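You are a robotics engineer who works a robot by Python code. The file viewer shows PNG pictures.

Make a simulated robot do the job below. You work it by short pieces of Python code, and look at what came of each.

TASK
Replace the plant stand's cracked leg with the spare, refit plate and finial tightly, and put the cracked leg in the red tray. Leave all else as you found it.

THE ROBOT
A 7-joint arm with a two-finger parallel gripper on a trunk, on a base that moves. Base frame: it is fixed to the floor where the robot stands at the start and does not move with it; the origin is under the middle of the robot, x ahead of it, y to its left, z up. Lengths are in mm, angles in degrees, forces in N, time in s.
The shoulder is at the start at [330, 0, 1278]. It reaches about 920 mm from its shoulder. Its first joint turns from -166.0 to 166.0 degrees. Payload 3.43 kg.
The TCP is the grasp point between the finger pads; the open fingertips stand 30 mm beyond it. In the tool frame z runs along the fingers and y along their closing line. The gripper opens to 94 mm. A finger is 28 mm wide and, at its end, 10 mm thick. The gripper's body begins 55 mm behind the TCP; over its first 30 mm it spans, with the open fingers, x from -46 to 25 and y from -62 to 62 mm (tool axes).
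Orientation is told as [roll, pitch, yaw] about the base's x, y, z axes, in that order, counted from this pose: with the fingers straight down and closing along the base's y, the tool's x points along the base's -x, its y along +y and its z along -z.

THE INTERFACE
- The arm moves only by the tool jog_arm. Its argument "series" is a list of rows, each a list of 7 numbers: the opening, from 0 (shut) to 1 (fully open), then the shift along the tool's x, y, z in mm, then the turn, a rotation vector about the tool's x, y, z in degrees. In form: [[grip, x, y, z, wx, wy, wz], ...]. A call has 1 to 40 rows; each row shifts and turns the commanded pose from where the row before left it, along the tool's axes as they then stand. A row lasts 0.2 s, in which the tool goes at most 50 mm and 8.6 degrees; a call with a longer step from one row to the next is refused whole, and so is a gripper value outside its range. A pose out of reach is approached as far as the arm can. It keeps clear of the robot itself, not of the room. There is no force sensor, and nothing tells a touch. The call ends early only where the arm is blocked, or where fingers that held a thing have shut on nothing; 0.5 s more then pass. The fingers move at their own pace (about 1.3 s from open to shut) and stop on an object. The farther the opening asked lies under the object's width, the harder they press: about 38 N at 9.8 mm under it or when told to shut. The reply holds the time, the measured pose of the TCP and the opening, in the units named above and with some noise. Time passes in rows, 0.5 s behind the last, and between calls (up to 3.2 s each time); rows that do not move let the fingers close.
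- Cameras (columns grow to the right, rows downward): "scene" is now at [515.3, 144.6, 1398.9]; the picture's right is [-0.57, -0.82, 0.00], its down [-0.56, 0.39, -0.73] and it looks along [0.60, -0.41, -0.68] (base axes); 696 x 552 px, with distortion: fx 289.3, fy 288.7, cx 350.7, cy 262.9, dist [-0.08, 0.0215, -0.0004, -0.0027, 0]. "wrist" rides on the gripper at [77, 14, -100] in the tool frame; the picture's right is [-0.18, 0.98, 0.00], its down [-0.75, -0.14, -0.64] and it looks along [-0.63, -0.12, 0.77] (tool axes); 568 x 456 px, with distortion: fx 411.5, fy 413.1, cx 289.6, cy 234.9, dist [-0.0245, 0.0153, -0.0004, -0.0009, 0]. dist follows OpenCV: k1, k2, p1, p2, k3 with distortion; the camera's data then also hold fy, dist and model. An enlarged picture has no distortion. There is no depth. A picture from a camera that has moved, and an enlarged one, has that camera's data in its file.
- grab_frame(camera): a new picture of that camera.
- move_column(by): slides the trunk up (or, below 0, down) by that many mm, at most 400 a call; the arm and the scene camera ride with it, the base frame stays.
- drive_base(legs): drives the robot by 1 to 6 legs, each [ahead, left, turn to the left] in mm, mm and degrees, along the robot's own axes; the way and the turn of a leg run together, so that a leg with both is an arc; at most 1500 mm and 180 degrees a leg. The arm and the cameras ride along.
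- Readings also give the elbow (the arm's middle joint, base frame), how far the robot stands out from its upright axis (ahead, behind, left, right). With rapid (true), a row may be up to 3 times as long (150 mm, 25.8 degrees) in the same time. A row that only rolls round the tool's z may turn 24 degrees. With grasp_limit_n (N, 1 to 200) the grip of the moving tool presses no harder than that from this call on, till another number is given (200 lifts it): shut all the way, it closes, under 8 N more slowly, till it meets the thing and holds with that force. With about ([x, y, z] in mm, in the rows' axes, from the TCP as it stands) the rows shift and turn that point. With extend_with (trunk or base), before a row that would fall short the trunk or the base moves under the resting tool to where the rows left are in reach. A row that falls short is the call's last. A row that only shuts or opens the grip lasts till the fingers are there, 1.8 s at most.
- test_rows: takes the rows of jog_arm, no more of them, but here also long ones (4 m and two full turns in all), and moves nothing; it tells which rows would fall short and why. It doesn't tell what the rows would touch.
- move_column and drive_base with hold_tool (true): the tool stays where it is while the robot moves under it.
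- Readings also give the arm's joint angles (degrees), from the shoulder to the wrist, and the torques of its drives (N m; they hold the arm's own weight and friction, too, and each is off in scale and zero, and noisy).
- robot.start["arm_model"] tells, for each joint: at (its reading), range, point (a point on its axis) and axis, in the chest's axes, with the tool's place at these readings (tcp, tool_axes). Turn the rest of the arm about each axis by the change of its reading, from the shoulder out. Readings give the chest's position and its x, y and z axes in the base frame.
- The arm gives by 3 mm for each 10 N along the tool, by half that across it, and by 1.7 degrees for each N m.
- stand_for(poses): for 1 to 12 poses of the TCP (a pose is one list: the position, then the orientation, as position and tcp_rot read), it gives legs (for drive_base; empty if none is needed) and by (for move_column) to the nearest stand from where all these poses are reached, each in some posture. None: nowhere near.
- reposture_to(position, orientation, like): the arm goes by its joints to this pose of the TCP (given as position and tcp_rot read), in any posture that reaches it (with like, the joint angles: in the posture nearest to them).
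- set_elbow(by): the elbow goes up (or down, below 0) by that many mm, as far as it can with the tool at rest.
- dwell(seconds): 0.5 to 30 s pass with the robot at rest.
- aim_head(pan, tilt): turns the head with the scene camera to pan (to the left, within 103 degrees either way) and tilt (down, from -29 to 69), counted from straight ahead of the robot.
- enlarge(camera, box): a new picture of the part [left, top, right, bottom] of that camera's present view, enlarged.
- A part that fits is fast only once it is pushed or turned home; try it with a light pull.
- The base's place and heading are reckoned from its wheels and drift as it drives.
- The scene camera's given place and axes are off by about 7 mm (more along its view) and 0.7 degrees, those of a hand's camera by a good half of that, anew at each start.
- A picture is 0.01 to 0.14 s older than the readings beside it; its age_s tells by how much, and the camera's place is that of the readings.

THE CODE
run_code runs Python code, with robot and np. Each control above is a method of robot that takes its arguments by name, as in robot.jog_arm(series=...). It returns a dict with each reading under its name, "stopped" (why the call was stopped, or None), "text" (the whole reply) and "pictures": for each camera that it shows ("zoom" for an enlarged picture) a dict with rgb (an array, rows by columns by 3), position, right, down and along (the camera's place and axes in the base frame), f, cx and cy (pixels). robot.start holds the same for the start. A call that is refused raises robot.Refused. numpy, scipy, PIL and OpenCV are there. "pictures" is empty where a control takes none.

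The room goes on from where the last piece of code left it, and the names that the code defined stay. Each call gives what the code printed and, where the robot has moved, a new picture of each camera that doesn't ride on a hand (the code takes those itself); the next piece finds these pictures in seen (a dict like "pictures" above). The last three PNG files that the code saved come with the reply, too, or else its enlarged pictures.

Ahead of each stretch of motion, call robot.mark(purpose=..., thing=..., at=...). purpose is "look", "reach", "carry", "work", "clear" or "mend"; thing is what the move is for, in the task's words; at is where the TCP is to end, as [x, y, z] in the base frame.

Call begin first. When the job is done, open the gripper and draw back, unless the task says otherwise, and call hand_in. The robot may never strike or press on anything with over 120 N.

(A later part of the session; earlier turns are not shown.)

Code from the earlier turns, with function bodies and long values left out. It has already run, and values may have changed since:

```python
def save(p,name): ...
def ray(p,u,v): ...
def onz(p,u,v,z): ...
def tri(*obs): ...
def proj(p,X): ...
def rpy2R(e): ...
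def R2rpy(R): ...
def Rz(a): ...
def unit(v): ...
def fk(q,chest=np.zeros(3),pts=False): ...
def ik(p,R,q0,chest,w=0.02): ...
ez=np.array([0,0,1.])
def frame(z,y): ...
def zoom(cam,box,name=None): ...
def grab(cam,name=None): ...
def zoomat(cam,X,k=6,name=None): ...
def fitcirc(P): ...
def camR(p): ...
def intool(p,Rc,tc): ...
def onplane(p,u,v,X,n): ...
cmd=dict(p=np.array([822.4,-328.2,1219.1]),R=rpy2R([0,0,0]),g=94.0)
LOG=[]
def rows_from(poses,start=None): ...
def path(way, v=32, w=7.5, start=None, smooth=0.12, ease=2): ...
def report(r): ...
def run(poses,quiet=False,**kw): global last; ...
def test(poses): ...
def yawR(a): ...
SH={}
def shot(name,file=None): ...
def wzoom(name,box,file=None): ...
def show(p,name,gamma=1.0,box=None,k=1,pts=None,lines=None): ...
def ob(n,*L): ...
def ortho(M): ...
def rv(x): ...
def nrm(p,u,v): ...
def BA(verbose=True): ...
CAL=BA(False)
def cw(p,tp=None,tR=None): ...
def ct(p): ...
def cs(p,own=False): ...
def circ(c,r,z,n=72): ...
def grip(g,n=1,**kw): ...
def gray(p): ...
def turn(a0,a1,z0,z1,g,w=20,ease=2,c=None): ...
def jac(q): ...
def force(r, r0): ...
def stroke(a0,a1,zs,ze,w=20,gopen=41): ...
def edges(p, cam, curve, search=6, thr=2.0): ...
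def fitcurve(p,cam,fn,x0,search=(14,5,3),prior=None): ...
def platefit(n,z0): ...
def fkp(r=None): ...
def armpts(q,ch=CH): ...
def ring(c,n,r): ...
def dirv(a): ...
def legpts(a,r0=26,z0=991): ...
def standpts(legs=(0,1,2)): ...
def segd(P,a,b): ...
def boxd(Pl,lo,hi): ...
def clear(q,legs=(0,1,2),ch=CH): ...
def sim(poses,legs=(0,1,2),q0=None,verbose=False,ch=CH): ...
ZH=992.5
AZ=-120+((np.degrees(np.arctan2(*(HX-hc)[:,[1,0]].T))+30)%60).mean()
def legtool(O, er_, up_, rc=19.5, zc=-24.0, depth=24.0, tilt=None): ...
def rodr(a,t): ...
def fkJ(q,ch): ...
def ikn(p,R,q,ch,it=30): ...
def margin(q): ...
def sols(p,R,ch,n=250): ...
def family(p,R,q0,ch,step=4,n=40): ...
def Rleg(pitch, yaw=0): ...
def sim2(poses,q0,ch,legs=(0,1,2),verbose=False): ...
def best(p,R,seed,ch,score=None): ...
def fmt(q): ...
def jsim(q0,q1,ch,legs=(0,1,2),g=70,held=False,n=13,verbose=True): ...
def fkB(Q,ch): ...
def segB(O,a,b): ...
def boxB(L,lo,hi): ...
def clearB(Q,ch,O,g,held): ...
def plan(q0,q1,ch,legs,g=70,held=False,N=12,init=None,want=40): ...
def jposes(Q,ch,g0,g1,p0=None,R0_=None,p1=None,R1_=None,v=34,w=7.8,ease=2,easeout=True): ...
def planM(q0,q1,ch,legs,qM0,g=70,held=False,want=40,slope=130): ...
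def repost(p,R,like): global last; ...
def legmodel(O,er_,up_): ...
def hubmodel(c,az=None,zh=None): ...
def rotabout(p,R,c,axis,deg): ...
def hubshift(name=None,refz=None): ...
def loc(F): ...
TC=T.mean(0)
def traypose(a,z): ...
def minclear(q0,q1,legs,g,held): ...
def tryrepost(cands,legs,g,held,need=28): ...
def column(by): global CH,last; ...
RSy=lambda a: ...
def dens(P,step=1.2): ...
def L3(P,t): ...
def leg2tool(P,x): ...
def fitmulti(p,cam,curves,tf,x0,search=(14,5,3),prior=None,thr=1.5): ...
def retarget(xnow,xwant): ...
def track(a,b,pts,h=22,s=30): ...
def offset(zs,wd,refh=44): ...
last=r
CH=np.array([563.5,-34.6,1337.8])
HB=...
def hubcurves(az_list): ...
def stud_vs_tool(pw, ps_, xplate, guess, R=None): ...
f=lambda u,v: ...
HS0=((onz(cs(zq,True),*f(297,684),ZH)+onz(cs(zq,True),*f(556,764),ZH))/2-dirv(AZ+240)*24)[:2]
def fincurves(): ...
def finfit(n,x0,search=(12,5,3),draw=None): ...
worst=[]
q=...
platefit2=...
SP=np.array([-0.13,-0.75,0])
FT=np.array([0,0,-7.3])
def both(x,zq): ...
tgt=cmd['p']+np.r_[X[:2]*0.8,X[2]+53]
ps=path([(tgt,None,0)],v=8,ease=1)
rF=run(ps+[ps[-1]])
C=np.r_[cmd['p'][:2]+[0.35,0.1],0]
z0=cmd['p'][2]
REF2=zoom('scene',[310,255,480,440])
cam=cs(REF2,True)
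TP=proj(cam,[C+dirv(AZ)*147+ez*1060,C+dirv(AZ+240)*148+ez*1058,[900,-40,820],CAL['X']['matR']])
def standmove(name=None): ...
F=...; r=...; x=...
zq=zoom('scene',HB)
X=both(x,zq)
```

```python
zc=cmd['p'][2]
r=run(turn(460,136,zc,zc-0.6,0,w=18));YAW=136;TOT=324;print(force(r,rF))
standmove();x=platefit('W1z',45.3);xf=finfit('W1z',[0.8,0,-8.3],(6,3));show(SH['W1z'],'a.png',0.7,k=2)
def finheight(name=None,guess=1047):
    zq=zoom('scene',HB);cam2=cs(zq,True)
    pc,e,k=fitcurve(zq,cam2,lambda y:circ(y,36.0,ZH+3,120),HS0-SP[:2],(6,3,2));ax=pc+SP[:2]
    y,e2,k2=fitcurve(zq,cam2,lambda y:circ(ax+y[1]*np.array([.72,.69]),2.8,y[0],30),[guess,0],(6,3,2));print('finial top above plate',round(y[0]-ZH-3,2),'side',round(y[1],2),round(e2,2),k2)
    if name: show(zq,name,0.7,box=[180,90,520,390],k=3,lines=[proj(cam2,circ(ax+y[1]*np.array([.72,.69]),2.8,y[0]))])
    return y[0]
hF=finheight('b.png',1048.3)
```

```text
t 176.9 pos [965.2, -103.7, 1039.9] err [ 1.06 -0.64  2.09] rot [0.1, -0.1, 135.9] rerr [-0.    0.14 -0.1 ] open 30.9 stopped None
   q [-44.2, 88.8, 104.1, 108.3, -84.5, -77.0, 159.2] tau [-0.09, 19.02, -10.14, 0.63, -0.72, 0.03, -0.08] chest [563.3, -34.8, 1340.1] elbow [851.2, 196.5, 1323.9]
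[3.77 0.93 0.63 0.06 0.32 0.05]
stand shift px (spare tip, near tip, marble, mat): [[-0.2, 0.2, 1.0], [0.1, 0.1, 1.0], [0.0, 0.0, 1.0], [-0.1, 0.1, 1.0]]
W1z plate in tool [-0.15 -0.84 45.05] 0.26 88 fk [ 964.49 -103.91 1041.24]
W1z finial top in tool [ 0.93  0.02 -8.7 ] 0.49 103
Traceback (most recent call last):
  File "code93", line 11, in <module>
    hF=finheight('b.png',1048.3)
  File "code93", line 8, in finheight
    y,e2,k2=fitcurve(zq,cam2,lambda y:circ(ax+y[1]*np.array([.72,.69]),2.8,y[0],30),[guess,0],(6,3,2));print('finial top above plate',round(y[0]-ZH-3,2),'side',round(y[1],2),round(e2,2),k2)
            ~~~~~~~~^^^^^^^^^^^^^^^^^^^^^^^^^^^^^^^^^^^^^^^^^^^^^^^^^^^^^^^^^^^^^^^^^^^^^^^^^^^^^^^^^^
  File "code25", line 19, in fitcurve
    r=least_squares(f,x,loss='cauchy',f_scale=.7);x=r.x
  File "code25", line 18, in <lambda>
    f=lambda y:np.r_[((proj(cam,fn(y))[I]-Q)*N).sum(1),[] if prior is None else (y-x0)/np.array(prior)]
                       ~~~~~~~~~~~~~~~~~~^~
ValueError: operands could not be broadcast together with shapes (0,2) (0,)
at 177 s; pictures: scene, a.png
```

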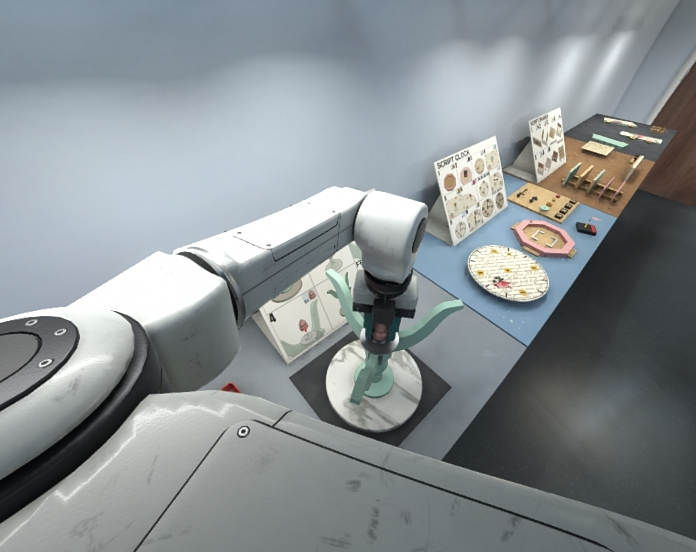

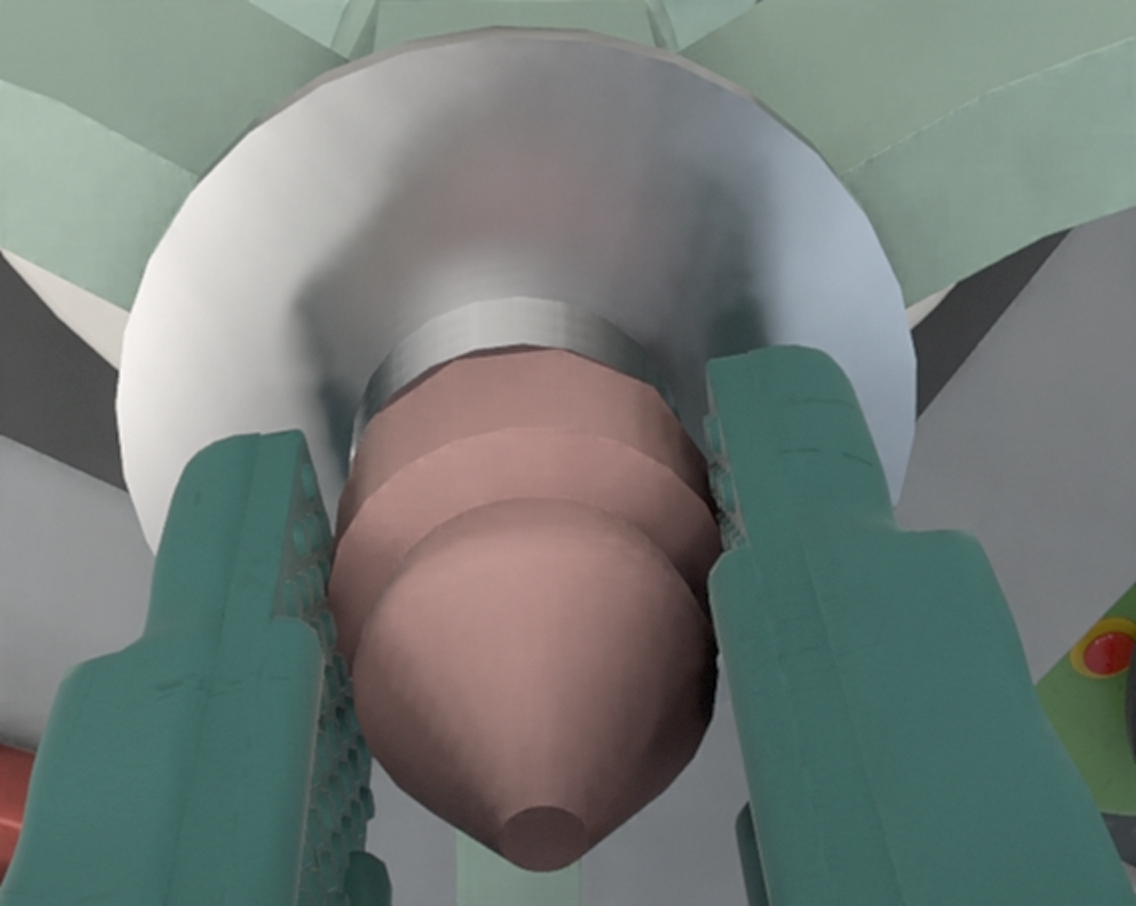

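```python
def stroke2(a0,a1,zs,ze,w=20,gopen=41):
    global YAW,TOT
    ps=[(cmd['p'],cmd['R'],gopen)]+turn(YAW,a0,cmd['p'][2],zs,gopen,w=23.5,ease=1)+[(C+ez*zs,yawR(a0),gopen),(C+ez*zs,yawR(a0),0)]
    r0=run(ps)
    if not 28<r0['opening']<33: raise RuntimeError('grip')
    r1=run(turn(a0,a1,zs,ze,0,w=w));YAW=a1;TOT+=a0-a1
    print('force',force(r0,rF),force(r1,rF),'total',TOT)
def gap(n,z0):
    x=platefit(n,z0);p=SH[n];sx=(x+cmd['R'].T@SP)[0]
    y,e,k=fitcurve(p,ct(p),lambda y:circ([sx,y[0]],2.8,y[1],30),[0,-8],(10,4,2));g=x[2]-y[1]-48.85;print('   finial top',y,'gap',round(g,2));return g
gap('W1z',45)
for k in range(2):
    zs=1038.1-1.15*k
    stroke2(466,136,zs,zs-1.5);m=standmove();g=gap('W2z',43.1-1.15*k)
    if m>3: break
show(SH['W2z'],'a.png',0.7,k=2)
```

```text
W1z plate in tool [-0.14 -0.83 44.98] 0.33 87 fk [ 964.49 -103.91 1041.24]
   finial top [-0.1  -7.96] gap 4.08
t 181.9 pos [964.1, -103.9, 1039.0] err [-0.04 -0.84  0.9 ] rot [0.3, 0.1, 105.9] rerr [-0.18  0.26 -0.1 ] open 29.6 stopped None
   q [-47.4, 67.7, 86.8, 109.0, -70.0, -99.9, -165.2] tau [0.0, 18.03, -10.97, 1.64, -0.43, 0.23, -0.16] chest [562.4, -34.6, 1338.4] elbow [825.3, 191.5, 1201.4]
t 186.1 pos [964.6, -104.1, 1038.4] err [ 0.46 -1.04  1.8 ] rot [0.3, 0.0, 135.9] rerr [-0.22  0.21 -0.1 ] open 29.5 stopped None
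   q [-44.1, 89.7, 104.9, 108.5, -85.1, -75.9, 159.1] tau [-0.04, 19.44, -11.55, 0.45, -0.87, 0.05, -0.09] chest [562.9, -35.8, 1338.1] elbow [855.3, 195.2, 1327.0]
force [3.28 0.03 0.32 0.08 0.09 0.1 ] [4.4  0.65 3.85 0.09 0.37 0.06] total 654
stand shift px (spare tip, near tip, marble, mat): [[-0.2, -1.7, 1.0], [-0.1, -1.2, 1.0], [-0.1, -0.8, 1.0], [0.5, -0.9, 1.0]]
W2z plate in tool [ 0.13 -0.83 43.11] 0.34 84 fk [ 963.08 -104.56 1039.21]
   finial top [ 0.26 -8.79] gap 3.05
t 191.1 pos [965.0, -103.7, 1038.5] err [ 0.86 -0.64  1.55] rot [0.2, 0.1, 106.2] rerr [-0.15  0.16  0.2 ] open 30.7 stopped None
   q [-47.5, 67.9, 87.1, 109.1, -70.0, -99.5, -165.5] tau [0.42, 18.01, -10.46, 2.0, -0.82, 0.11, -0.07] chest [562.8, -36.2, 1338.2] elbow [823.1, 192.7, 1198.5]
t 195.3 pos [964.9, -104.7, 1037.6] err [ 0.76 -1.64  2.15] rot [0.0, -0.1, 135.8] rerr [ 0.07  0.07 -0.2 ] open 30.2 stopped None
   q [-43.9, 89.4, 105.1, 108.3, -84.8, -76.0, 159.2] tau [0.78, 18.78, -9.9, -0.87, -0.52, 0.41, -0.1] chest [563.0, -34.7, 1340.3] elbow [852.7, 196.8, 1327.4]
force [ 1.79 -0.32  0.51  0.1   0.14  0.02] [ 6.97 -0.76 -1.93  0.14  0.59  0.08] total 984
stand shift px (spare tip, near tip, marble, mat): [[-0.4, -0.5, 1.0], [0.1, -0.7, 1.0], [0.6, 0.1, 1.0], [0.2, -0.4, 1.0]]
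W2z plate in tool [ 0.24 -0.78 41.91] 0.37 84 fk [ 963.03 -103.82 1038.55]
   finial top [ 0.16 -8.83] gap 1.88
at 195 s; pictures: scene, a.png
```

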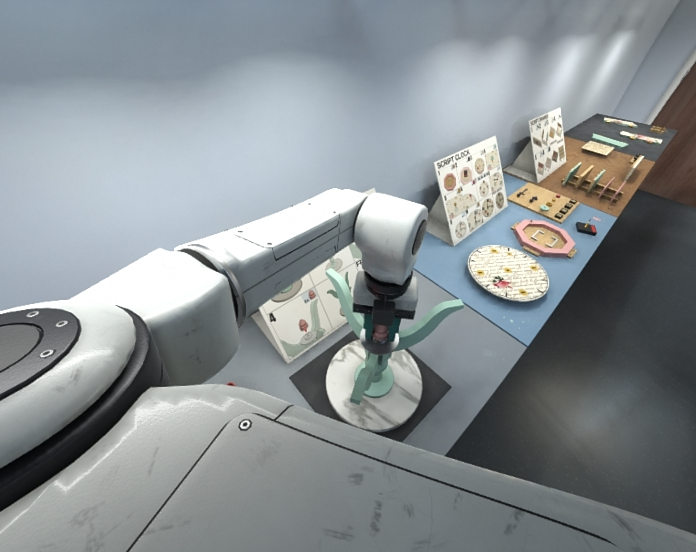

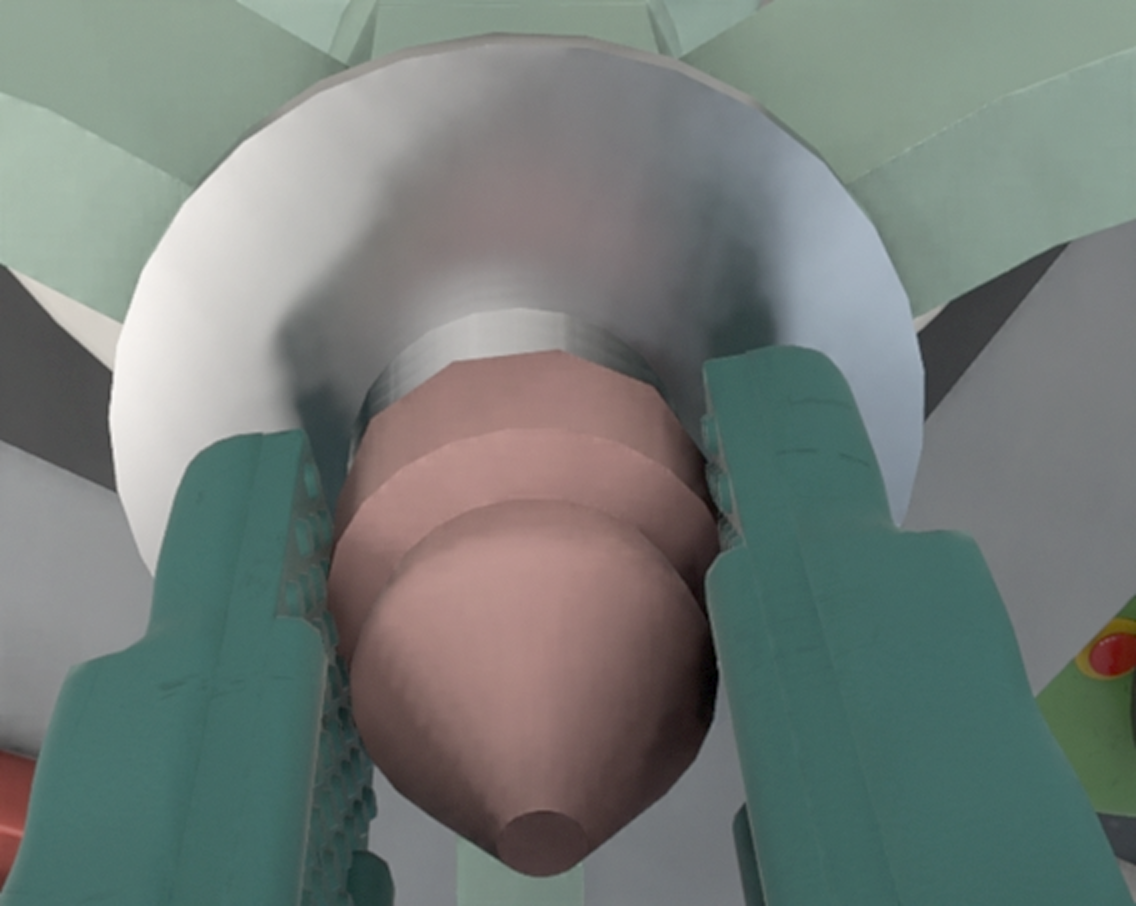

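```python
C=C+[-0.25,0,0]
stroke2(466,136,1036.3,1034.9,w=18);m=standmove();g=gap('W3z',41.3)
show(SH['W3z'],'a.png',0.7,k=2)
p=SH['C1z'];x,_,_=fitcurve(p,ct(p),lambda x:circ(x,36.0,x[2],120),[0,0,41.5]);y,_,_=fitcurve(p,ct(p),lambda y:circ([x[0],y[0]],2.8,y[1],30),[0,-8],(10,4,2));print('as found',x[2]-y[1]-48.85)
```

```text
t 200.5 pos [964.6, -103.8, 1037.7] err [ 0.71 -0.74  1.4 ] rot [0.1, 0.1, 106.2] rerr [-0.12  0.07  0.2 ] open 30.8 stopped None
   q [-47.4, 68.3, 87.4, 109.1, -70.2, -99.1, -165.8] tau [0.39, 17.54, -9.97, 2.12, -0.86, 0.02, -0.09] chest [563.1, -35.1, 1337.4] elbow [826.4, 193.1, 1202.5]
t 205.1 pos [965.7, -104.5, 1037.1] err [ 1.81 -1.44  2.2 ] rot [0.1, -0.1, 136.3] rerr [-0.    0.14  0.3 ] open 30.8 stopped None
   q [-43.9, 89.6, 105.1, 108.3, -84.8, -75.9, 158.8] tau [-0.11, 18.66, -10.36, -0.13, -0.75, -0.12, -0.1] chest [563.1, -35.0, 1337.7] elbow [856.0, 195.7, 1326.3]
force [ 0.92 -0.25 -0.59  0.1   0.11  0.04] [4.69 1.1  0.65 0.11 0.51 0.08] total 1314
stand shift px (spare tip, near tip, marble, mat): [[0.2, -1.2, 1.0], [-0.0, -0.9, 1.0], [-0.1, -0.8, 1.0], [0.3, -0.7, 1.0]]
W3z plate in tool [-0.19 -0.79 41.6 ] 0.35 84 fk [ 964.04 -103.71 1036.8 ]
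   finial top [ 0.1  -8.06] gap 0.81
as found 0.0833190591280939
at 205 s; pictures: scene, a.png
```

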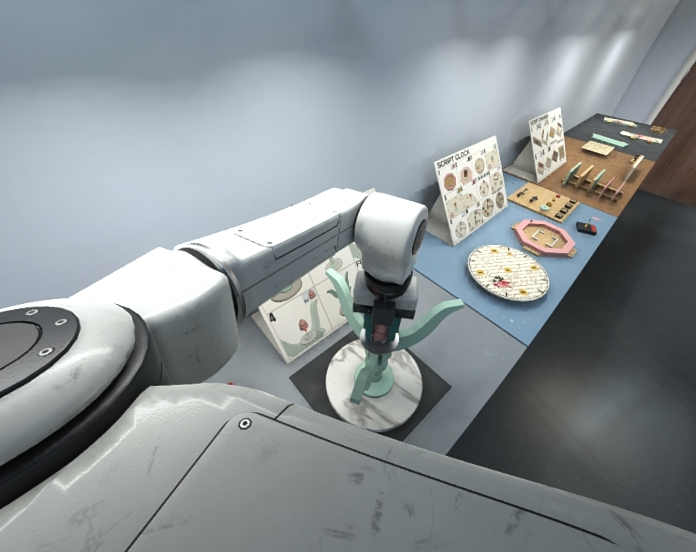

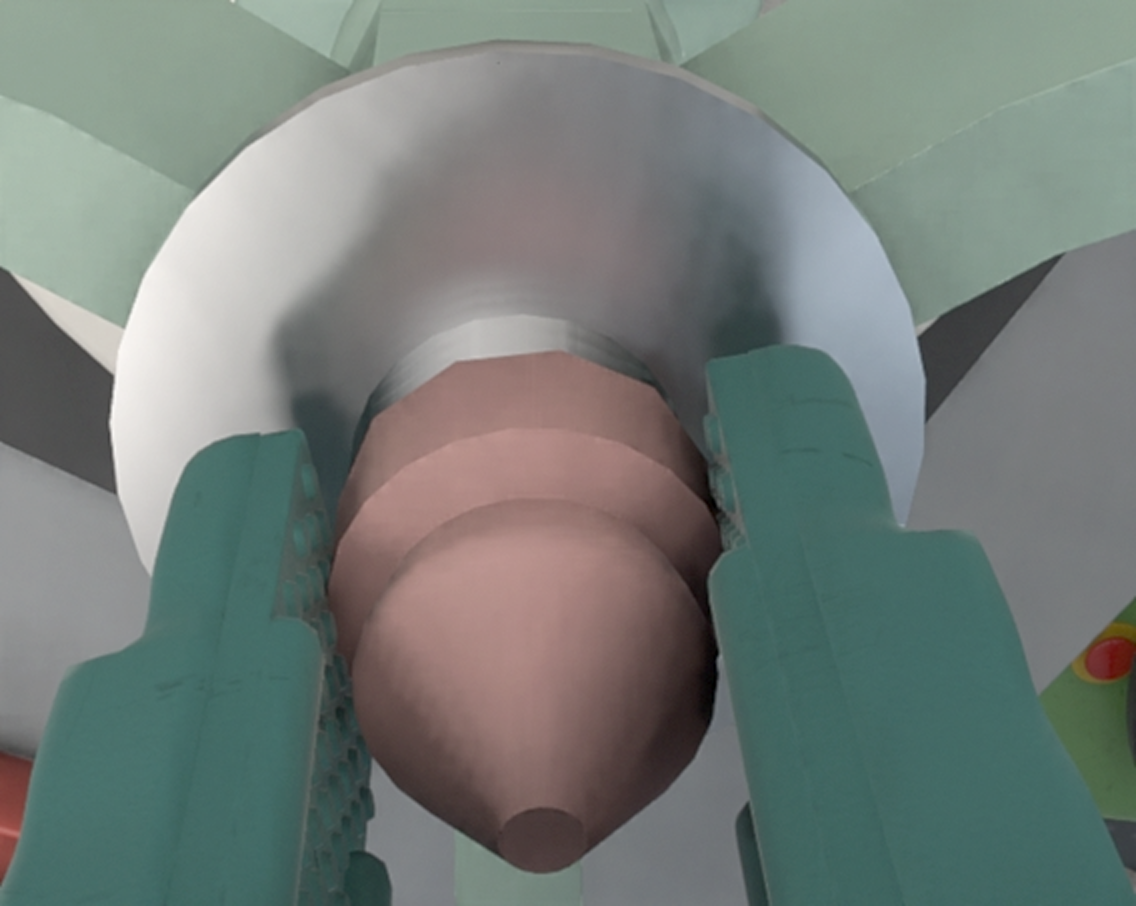

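```python
stroke2(466,346,1035.3,1034.85,w=15);m=standmove();t7=last['joint torques'][6];print('tau7',t7)
def slip(n,refn):
    wzoom(n,[170,40,450,265]);return track(SH[refn],SH[n],[[281,177],[228,181]],h=9,s=20).round(1).tolist()
wzoom('X0',[170,40,450,265])
while abs(last['joint torques'][6]+0.1)<0.22 and m<2.5 and YAW>200:
    z=cmd['p'][2];run([(C+ez*(z-.025),yawR(YAW-7),0),(C+ez*(z-.05),yawR(YAW-14),0)],quiet=True);YAW-=14;TOT+=14
    print(YAW,TOT,'tau7',last['joint torques'][6],'yaw',last['tcp_rot'][2]%360,'open',last['opening'],'slip',slip('X1','X0'));m=standmove()
g=gap('X1',40.8);show(SH['X1'],'a.png',0.7,k=2)
```

```text
t 210.1 pos [964.3, -103.5, 1036.1] err [ 0.41 -0.44  0.8 ] rot [0.1, 0.1, 106.3] rerr [-0.12  0.07  0.3 ] open 29.7 stopped None
   q [-47.4, 68.5, 87.9, 109.0, -70.3, -98.6, -165.8] tau [0.77, 17.47, -10.08, 3.05, -1.09, -0.04, -0.06] chest [563.2, -35.0, 1337.9] elbow [825.8, 194.3, 1204.0]
t 212.5 pos [966.5, -104.3, 1035.3] err [ 2.61 -1.24  0.45] rot [0.1, -0.2, -13.9] rerr [ 0.05 -0.22  0.1 ] open 29.6 stopped None
   q [-46.2, 79.2, 96.6, 108.5, -77.4, -87.2, -49.3] tau [0.74, 17.36, -8.28, 3.47, -2.03, -0.81, -0.07] chest [564.2, -36.0, 1338.8] elbow [842.8, 200.1, 1264.7]
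force [-0.72 -0.83  0.72  0.16 -0.02  0.  ] [-5.    0.79  0.3   0.18  0.2   0.02] total 1434
stand shift px (spare tip, near tip, marble, mat): [[0.5, -0.1, 1.0], [-0.1, 0.1, 1.0], [-0.0, 0.1, 1.0], [0.2, -0.1, 1.0]]
tau7 -0.07
332 1448 tau7 0.23 yaw 332.3 open 29.7 slip [[0.9, 0.0, 0.8], [-3.1, 0.9, 0.9]]
stand shift px (spare tip, near tip, marble, mat): [[-0.1, -0.9, 1.0], [-0.1, -0.5, 1.0], [0.3, -0.2, 1.0], [0.3, -0.5, 1.0]]
X1 plate in tool [ 0.64  0.53 40.3 ] 0.42 81 fk [ 966.02 -104.84 1035.64]
   finial top [ 0.19 -8.84] gap 0.29
at 213 s; pictures: scene, a.png
```

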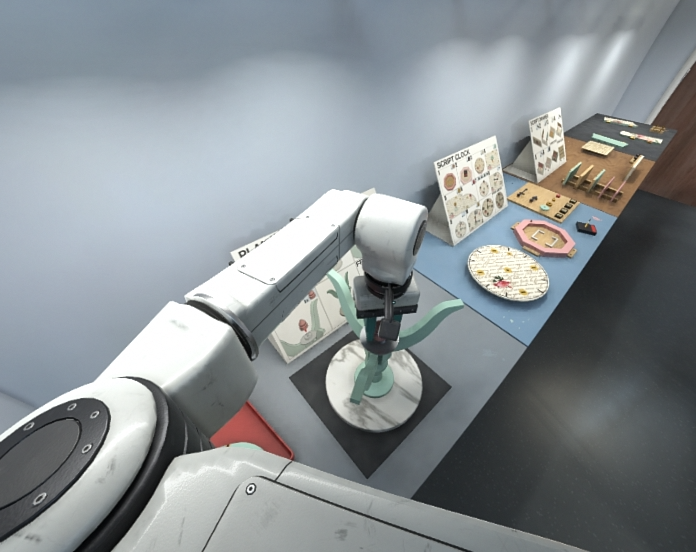

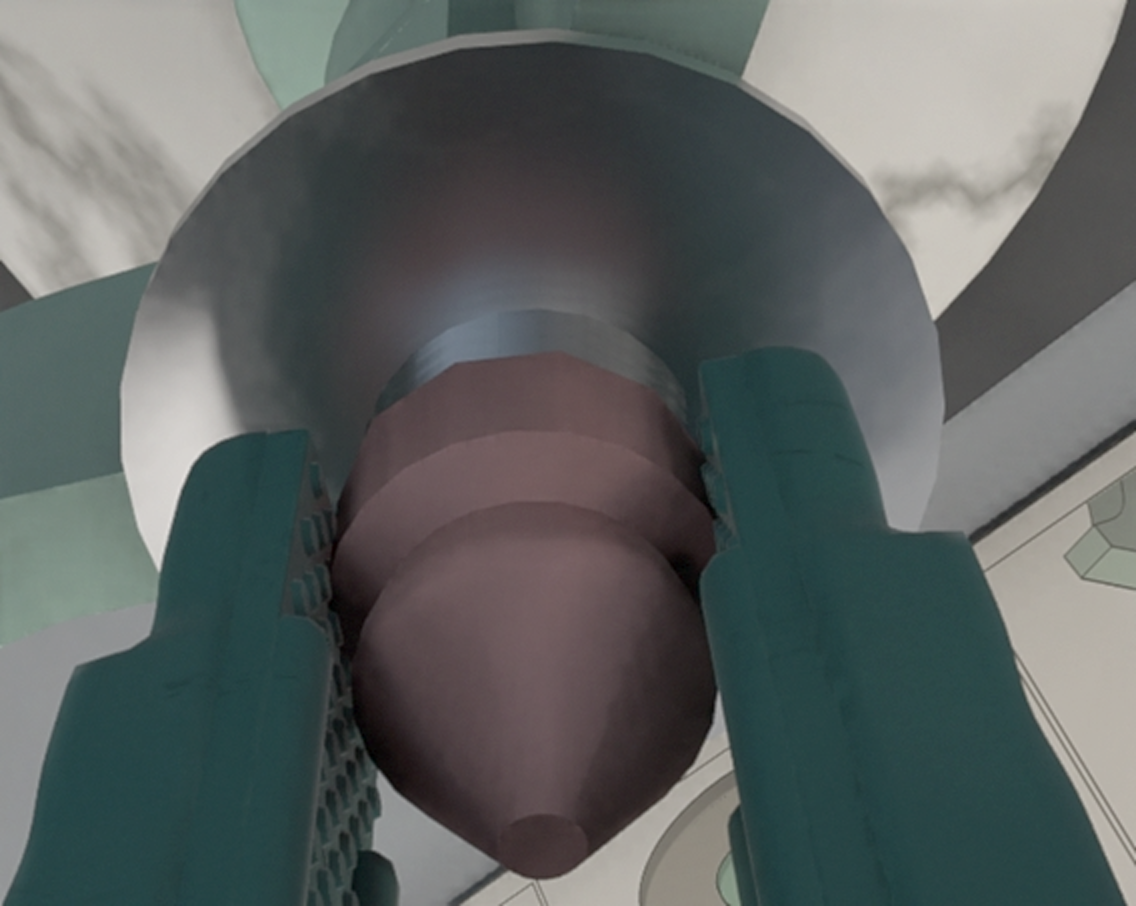

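```python
for k in range(6):
    z=cmd['p'][2];run([(C+ez*z,yawR(YAW-5),0)],quiet=True);YAW-=5;TOT+=5
    s=slip('X2','X1');t=last['joint torques'][6]+0.1
    print(YAW,TOT,'torque',round(t,2),'yaw',last['tcp_rot'][2]%360,'open',last['opening'],'slip',s);m=standmove()
    if t>0.8 or m>2.5 or abs(s[0][0])>6: break
g=gap('X2',40.5);show(SH['X2'],'a.png',0.7,k=2)
```

```text
327 1453 torque 0.38 yaw 327.3 open 29.7 slip [[-1.1, 0.1, 0.9], [0.3, 0.1, 1.0]]
stand shift px (spare tip, near tip, marble, mat): [[-0.0, -1.0, 1.0], [-0.1, -0.6, 1.0], [0.4, -0.4, 1.0], [0.2, -0.5, 1.0]]
322 1458 torque 0.4 yaw 322.6 open 29.7 slip [[-2.4, 3.0, 1.0], [-2.9, 4.9, 1.0]]
stand shift px (spare tip, near tip, marble, mat): [[-0.3, -0.5, 1.0], [-0.0, -0.2, 1.0], [0.1, -0.1, 1.0], [0.2, -0.2, 1.0]]
317 1463 torque 0.38 yaw 317.5 open 30.1 slip [[-6.8, 8.0, 0.9], [-5.8, 12.0, 1.0]]
stand shift px (spare tip, near tip, marble, mat): [[-0.2, -0.7, 1.0], [0.1, -0.5, 1.0], [0.4, -0.3, 1.0], [0.3, -0.3, 1.0]]
X2 plate in tool [-0.75  0.56 40.27] 0.27 77 fk [ 964.75 -104.52 1036.29]
   finial top [ 0.16 -8.76] gap 0.17
at 215 s; pictures: scene, a.png
```

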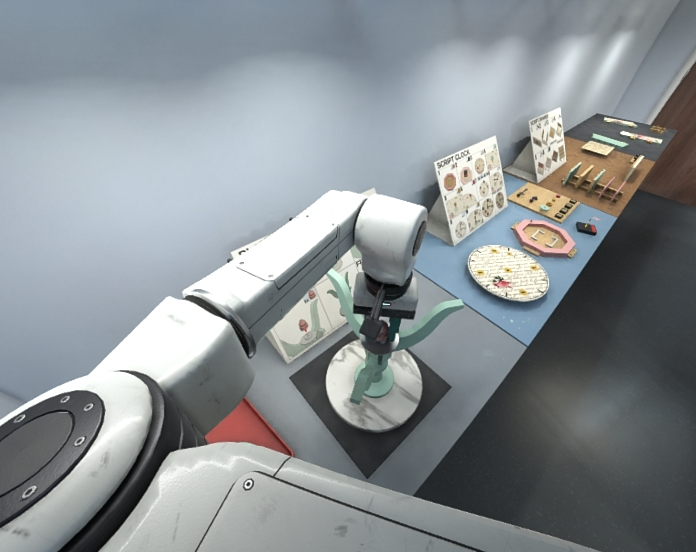

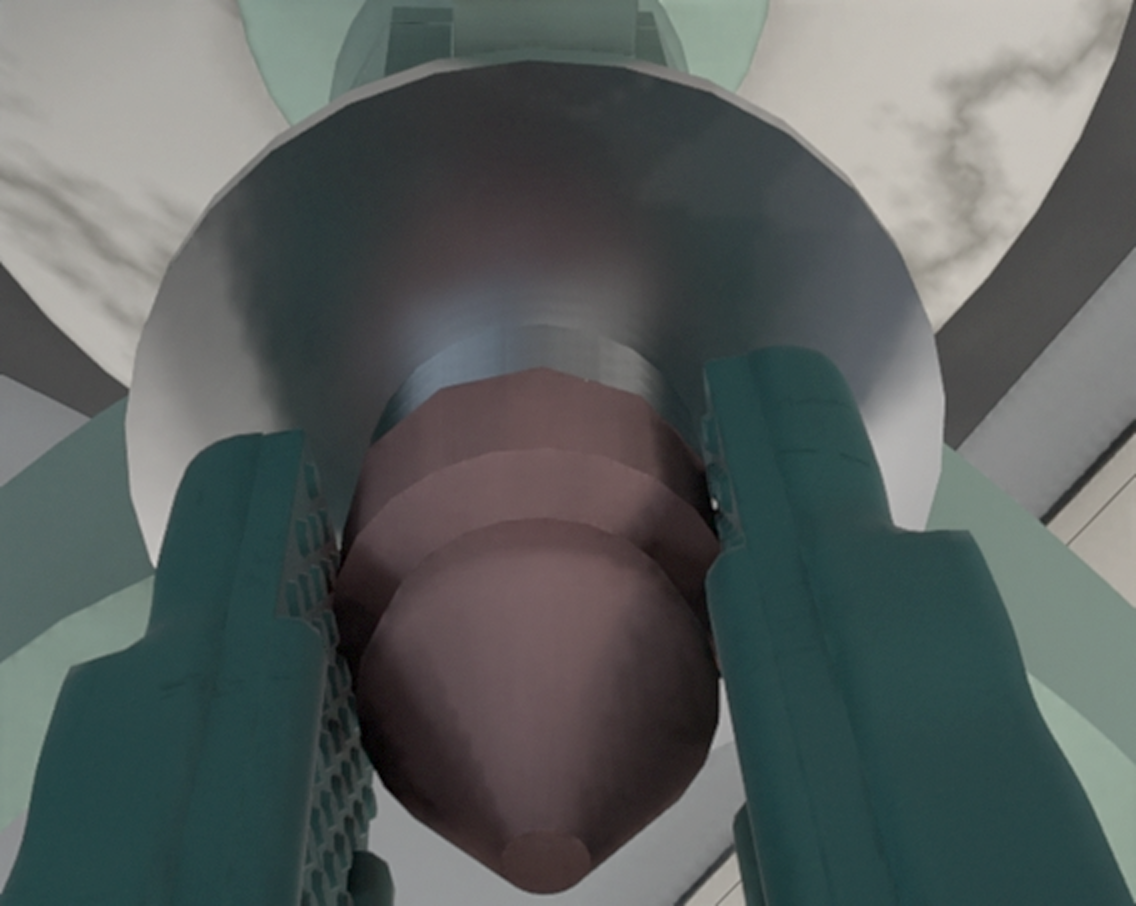

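```python
for c,r in LOG[-6:]: print(R2rpy(c['R'])[2].round(0),r['joint torques'],force(r,rF),fkp(r)-c['p'])
def facet(n,x0):
    p=SH[n]
    def poly(y):
        a=np.radians(y[2]+np.array([-45,-15,15,45]));V=np.c_[y[0]+16*np.cos(a),y[1]+16*np.sin(a),np.full(4,x0[2]+39)]
        return np.vstack([np.linspace(u,v,14)[1:-1] for u,v in zip(V[:-1],V[1:])])
    y,_,_=fitcurve(p,ct(p),lambda y:circ([y[0],y[1]],2.8,x0[2],30),x0[:2],(8,4,2))
    res=[]
    for a in (-12,-6,0,6,12):
        z,e,k=fitcurve(p,ct(p),lambda z:poly([z[0],y[1],z[1]]),[y[0],a],(5,3,2));res.append((e,z[1],z[0]))
    e,a,x=min(res);return round((a+15)%30-15,1),round(x,2),round(e,2)
for n,x0 in (('C1z',[-.3,0,-8.4]),('C2z',[-.3,0,-8.4]),('C3z',[-.3,0,-8.4]),('X0',[0,0,-8.8]),('X1',[0,0,-8.8]),('X2',[-1.3,0,-8.8])): print(n,facet(n,x0))
```

```text
106.0 [0.77, 17.47, -10.08, 3.05, -1.09, -0.04, -0.06] [-0.72 -0.83  0.72  0.16 -0.02  0.  ] [ 0.47 -0.2   0.64]
-14.0 [0.74, 17.36, -8.28, 3.47, -2.03, -0.81, -0.07] [-5.    0.79  0.3   0.18  0.2   0.02] [ 1.79 -0.36  0.63]
-28.0 [0.28, 18.29, -8.66, 2.4, -1.59, -0.94, 0.23] [-2.28  2.46  0.79  0.18  0.35 -0.24] [ 1.63 -0.48  0.24]
-33.0 [0.28, 18.0, -8.73, 2.34, -1.52, -0.85, 0.28] [-1.89  2.26  0.33  0.15  0.35 -0.29] [ 1.54 -1.15  0.69]
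-38.0 [0.54, 18.34, -9.1, 2.03, -1.35, -0.8, 0.3] [-0.76  1.98  0.81  0.23  0.38 -0.31] [ 1.33 -0.83  0.51]
-43.0 [0.49, 19.24, -10.56, 2.36, -1.32, -0.32, 0.28] [ 0.39  1.06  3.81  0.12  0.24 -0.29] [ 0.36 -0.25  0.49]
C1z (np.float64(4.0), np.float64(0.32), 0.04)
C2z (np.float64(4.0), np.float64(0.33), 0.21)
C3z (np.float64(7.3), np.float64(0.41), 0.17)
X0 (np.float64(7.4), np.float64(1.16), 0.29)
X1 (np.float64(3.3), np.float64(1.15), 0.19)
X2 (np.float64(-3.3), np.float64(-0.35), 0.14)
at 215 s; pictures: none, as the robot has not moved
```

```python
prev='X2'
for k in range(3):
    z=cmd['p'][2];r=run([(C+ez*z,yawR(YAW-5),0)],quiet=True);YAW-=5;TOT+=5
    n='X%d'%(3+k);wzoom(n,[170,40,450,265]);t=last['joint torques'][6]+0.1
    print(YAW,TOT,'torque',round(t,2),'yaw',last['tcp_rot'][2]%360,'open',last['opening'],force(r,rF),'top shift',track(SH['X2'],SH[n],[[273,430]],h=20,s=15));m=standmove()
    show(SH[n],'abc'[k]+'.png',0.55,box=[150,140,390,300],k=4)
    if t>0.85 or m>2.5: break
```

```text
312 1468 torque 0.42 yaw 312.8 open 30.5 [ 2.64  0.09  2.72  0.18  0.4  -0.32] top shift [[-0.49 -0.04  0.99]]
stand shift px (spare tip, near tip, marble, mat): [[-0.3, -0.6, 1.0], [0.0, -0.5, 1.0], [0.3, -0.2, 1.0], [0.2, -0.3, 1.0]]
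307 1473 torque 0.35 yaw 307.7 open 30.8 [ 3.78  0.6   0.72  0.21  0.41 -0.26] top shift [[-1.   -1.61  0.99]]
stand shift px (spare tip, near tip, marble, mat): [[-0.5, -0.5, 1.0], [-0.1, -0.4, 1.0], [0.1, -0.1, 1.0], [0.1, -0.2, 1.0]]
302 1478 torque 0.2 yaw 302.6 open 30.9 [ 4.76 -0.17  0.84  0.11  0.49 -0.12] top shift [[-0.13  2.26  0.99]]
stand shift px (spare tip, near tip, marble, mat): [[-0.4, -0.6, 1.0], [-0.1, -0.5, 1.0], [0.3, -0.3, 1.0], [0.2, -0.3, 1.0]]
at 216 s; pictures: scene, a.png, b.png, c.png
```

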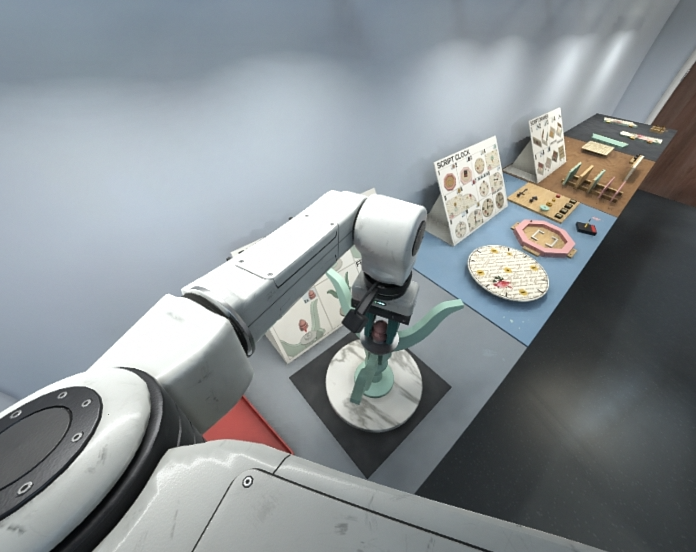

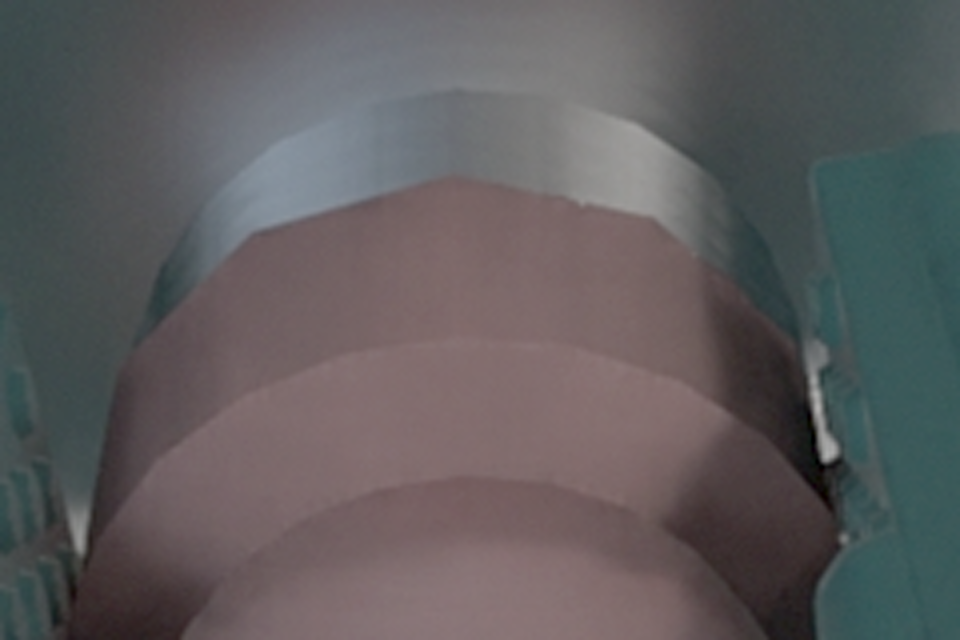

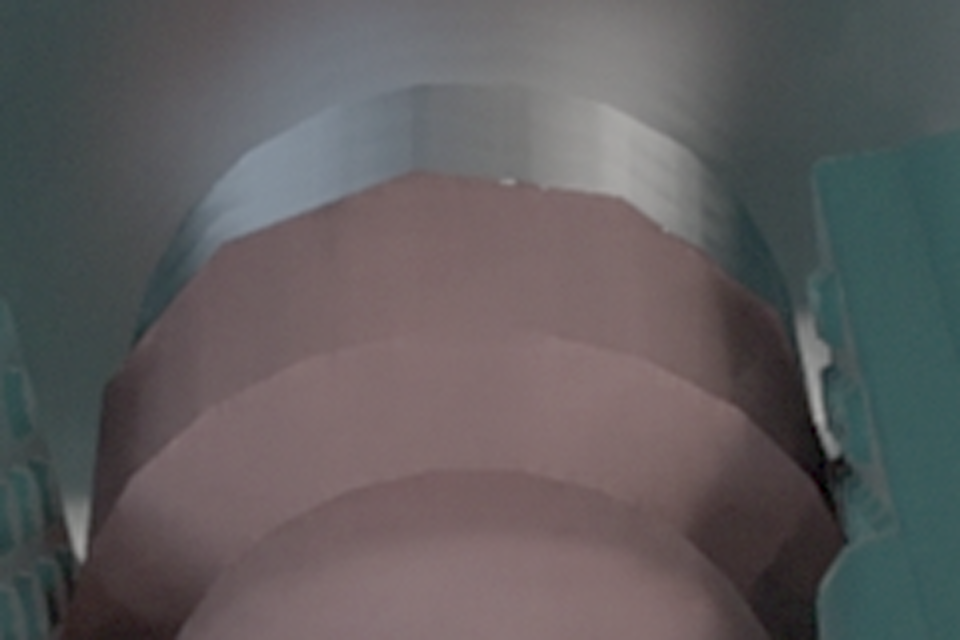

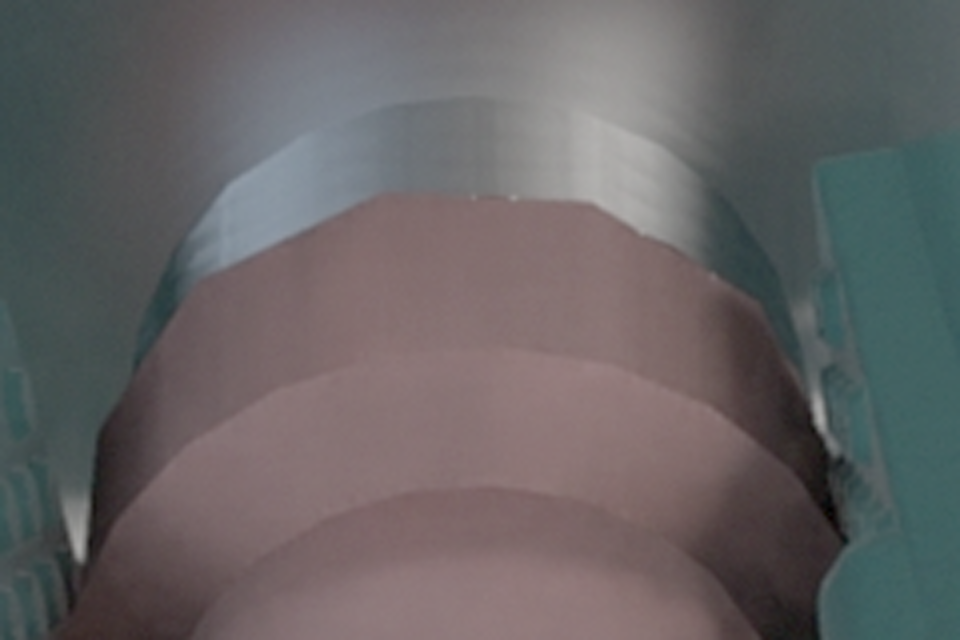

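```python
r0=last;x0=platefit('Y0',40.3)
r=run([(cmd['p']+ez*1,cmd['R'],0),(cmd['p']+ez*1.9,cmd['R'],0)]);print('pull',force(r,r0));g=gap('Y1',40.3);standmove()
pEnd=np.array([935,-60,1140.])
robot.mark(purpose='clear',thing='finial',at=[float(v) for v in pEnd])
run([(cmd['p'],cmd['R'],48)])
ps=path([(C+ez*1095,None,70),(pEnd,None,94)],v=26);sim2(ps,last['joint angles'],CH);test(ps)
run(ps+[ps[-1]]);standmove('b.png');shot('Z','c.png');zq=zoom('scene',HB,'a.png')
```

```text
Y0 plate in tool [-1.09  0.43 40.39] 0.48 80 fk [ 964.95 -104.14 1036.42]
t 217.5 pos [964.5, -103.7, 1035.4] err [ 0.61 -0.64 -1.3 ] rot [-0.2, 0.0, -57.7] rerr [-0.11  0.17  0.3 ] open 30.8 stopped None
   q [-45.7, 82.9, 99.7, 108.5, -80.2, -83.1, -6.2] tau [1.06, 20.68, -12.93, 2.0, -1.65, 0.04, -0.04] chest [564.1, -35.8, 1338.5] elbow [842.9, 205.1, 1284.6]
pull [-2.71 -0.51  8.62  0.08 -0.17  0.11]
Y1 plate in tool [-1.04  0.44 40.46] 0.47 77 fk [ 964.73 -104.08 1036.2 ]
   finial top [-0.1 -8.4] gap 0.01
stand shift px (spare tip, near tip, marble, mat): [[0.1, -0.9, 1.0], [0.2, -0.5, 1.0], [0.5, -0.3, 1.0], [0.5, -0.4, 1.0]]
t 218.9 pos [963.9, -104.2, 1036.5] err [ 0.01 -1.14 -0.2 ] rot [-0.2, 0.0, -57.7] rerr [-0.11  0.17  0.3 ] open 47.9 stopped None
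   q [-45.6, 82.9, 99.6, 108.4, -80.4, -83.2, -6.3] tau [0.38, 18.13, -10.67, 0.41, -1.03, -0.03, -0.05] chest [563.9, -35.8, 1338.7] elbow [845.6, 201.0, 1289.0]
   7 {'upper': 220, 'elbow': 218, 'fore1': 181, 'fore': 140, 'wrist': 76, 'cam': 58, 'body': 43, 'wall': 125, 'table': 303, 'fing': -7} 
   qend [-54.  91.  90. 117. -91. -90.  -5.] elbow [ 809.  245. 1347.] margin [110.  33.  47.  30.  73.  25. 165.] step 3.0
7 rows: every row is in reach
t 220.8 pos [935.2, -60.1, 1140.9] err [ 0.2 -0.1  0.9] rot [-0.1, -0.5, -57.7] rerr [-0.48 -0.18  0.3 ] open 93.7 stopped None
   q [-54.3, 82.4, 83.3, 117.4, -86.4, -99.0, -4.6] tau [0.4, 17.96, -10.31, 0.6, -1.03, 0.07, -0.13] chest [563.9, -35.9, 1338.9] elbow [810.1, 239.8, 1292.5]
stand shift px (spare tip, near tip, marble, mat): [[0.3, -0.4, 1.0], [-0.1, -0.3, 0.9], [0.2, -0.2, 0.9], [0.1, -0.2, 1.0]]
at 221 s; pictures: scene, b.png, c.png, a.png
```

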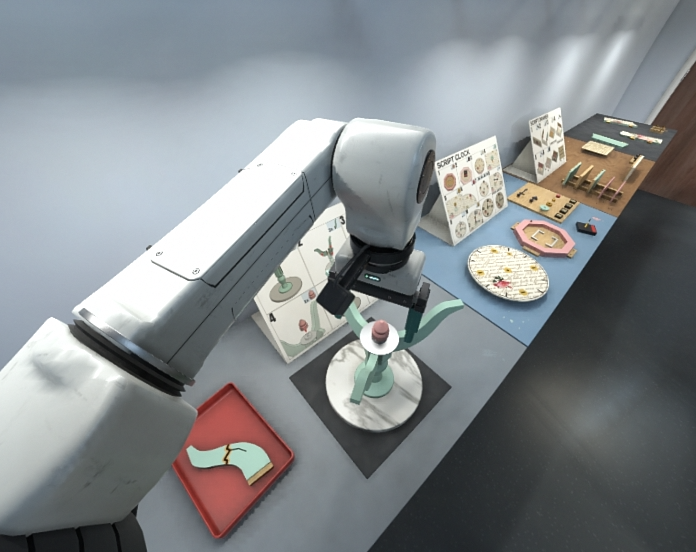

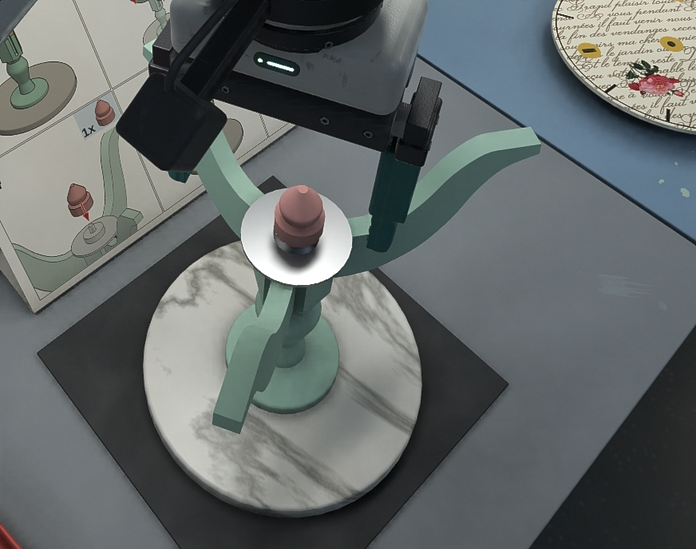

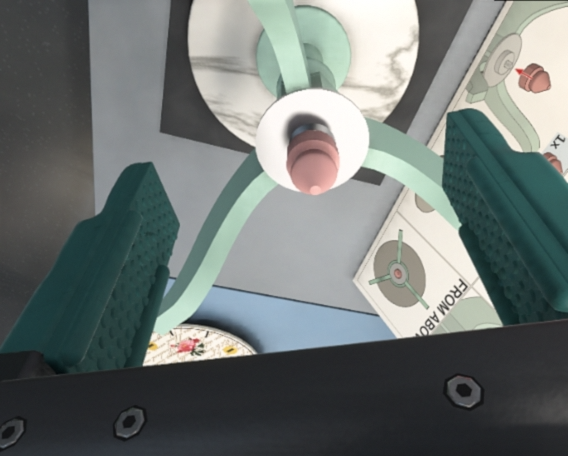

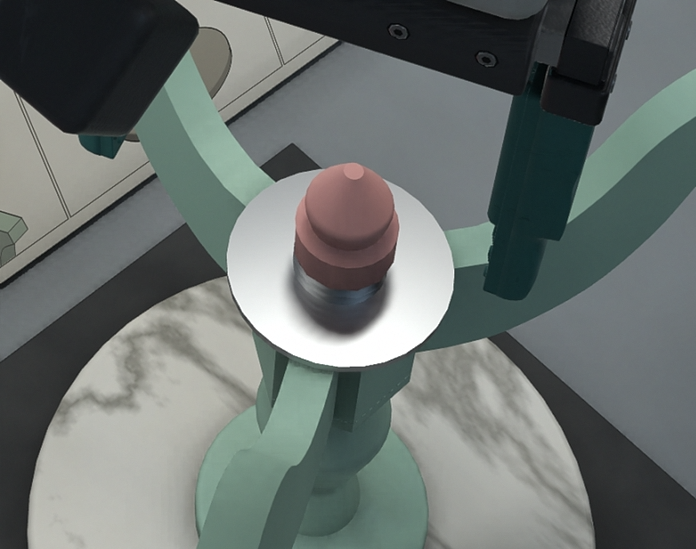

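```python
zoomat('scene',TC,3,'a.png');sE=grab('scene');c=cs(sE,True)
for n,(u,v,z) in dict(tray_far_right=(231,382,828),tray_near_right=(296,456,828),tray_near_left=(217,540,828),matL=(289,377,800),matR=(452,387,800),card=(288,364,800)).items(): print(n,onz(c,u,v,z))
hF=finheight(None,1044.5)
```

```text
tray_far_right [1138.78  166.08  828.  ]
tray_near_right [925.78 112.82 828.  ]
tray_near_left [888.87 275.55 828.  ]
matL [1090.81   49.69  800.  ]
matR [ 850.91 -247.72  800.  ]
card [1122.4    36.71  800.  ]
finial top above plate 48.8 side 0.02 0.67 31
at 221 s; pictures: a.png
```

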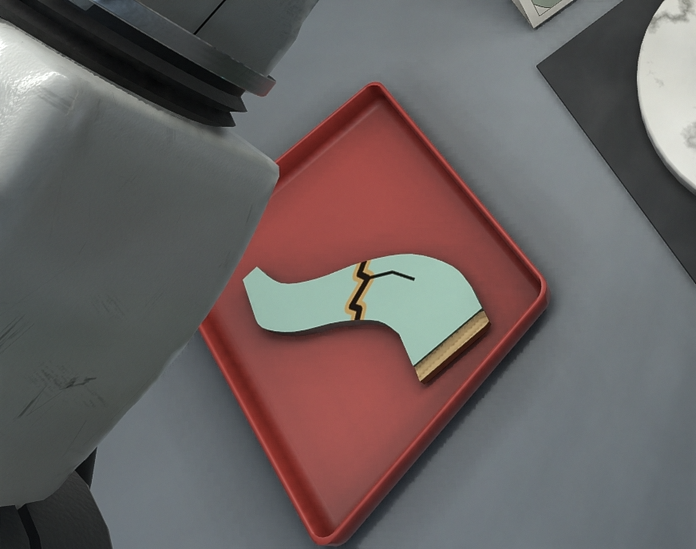

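Request:
hand_in()

```text
Handed in.
```

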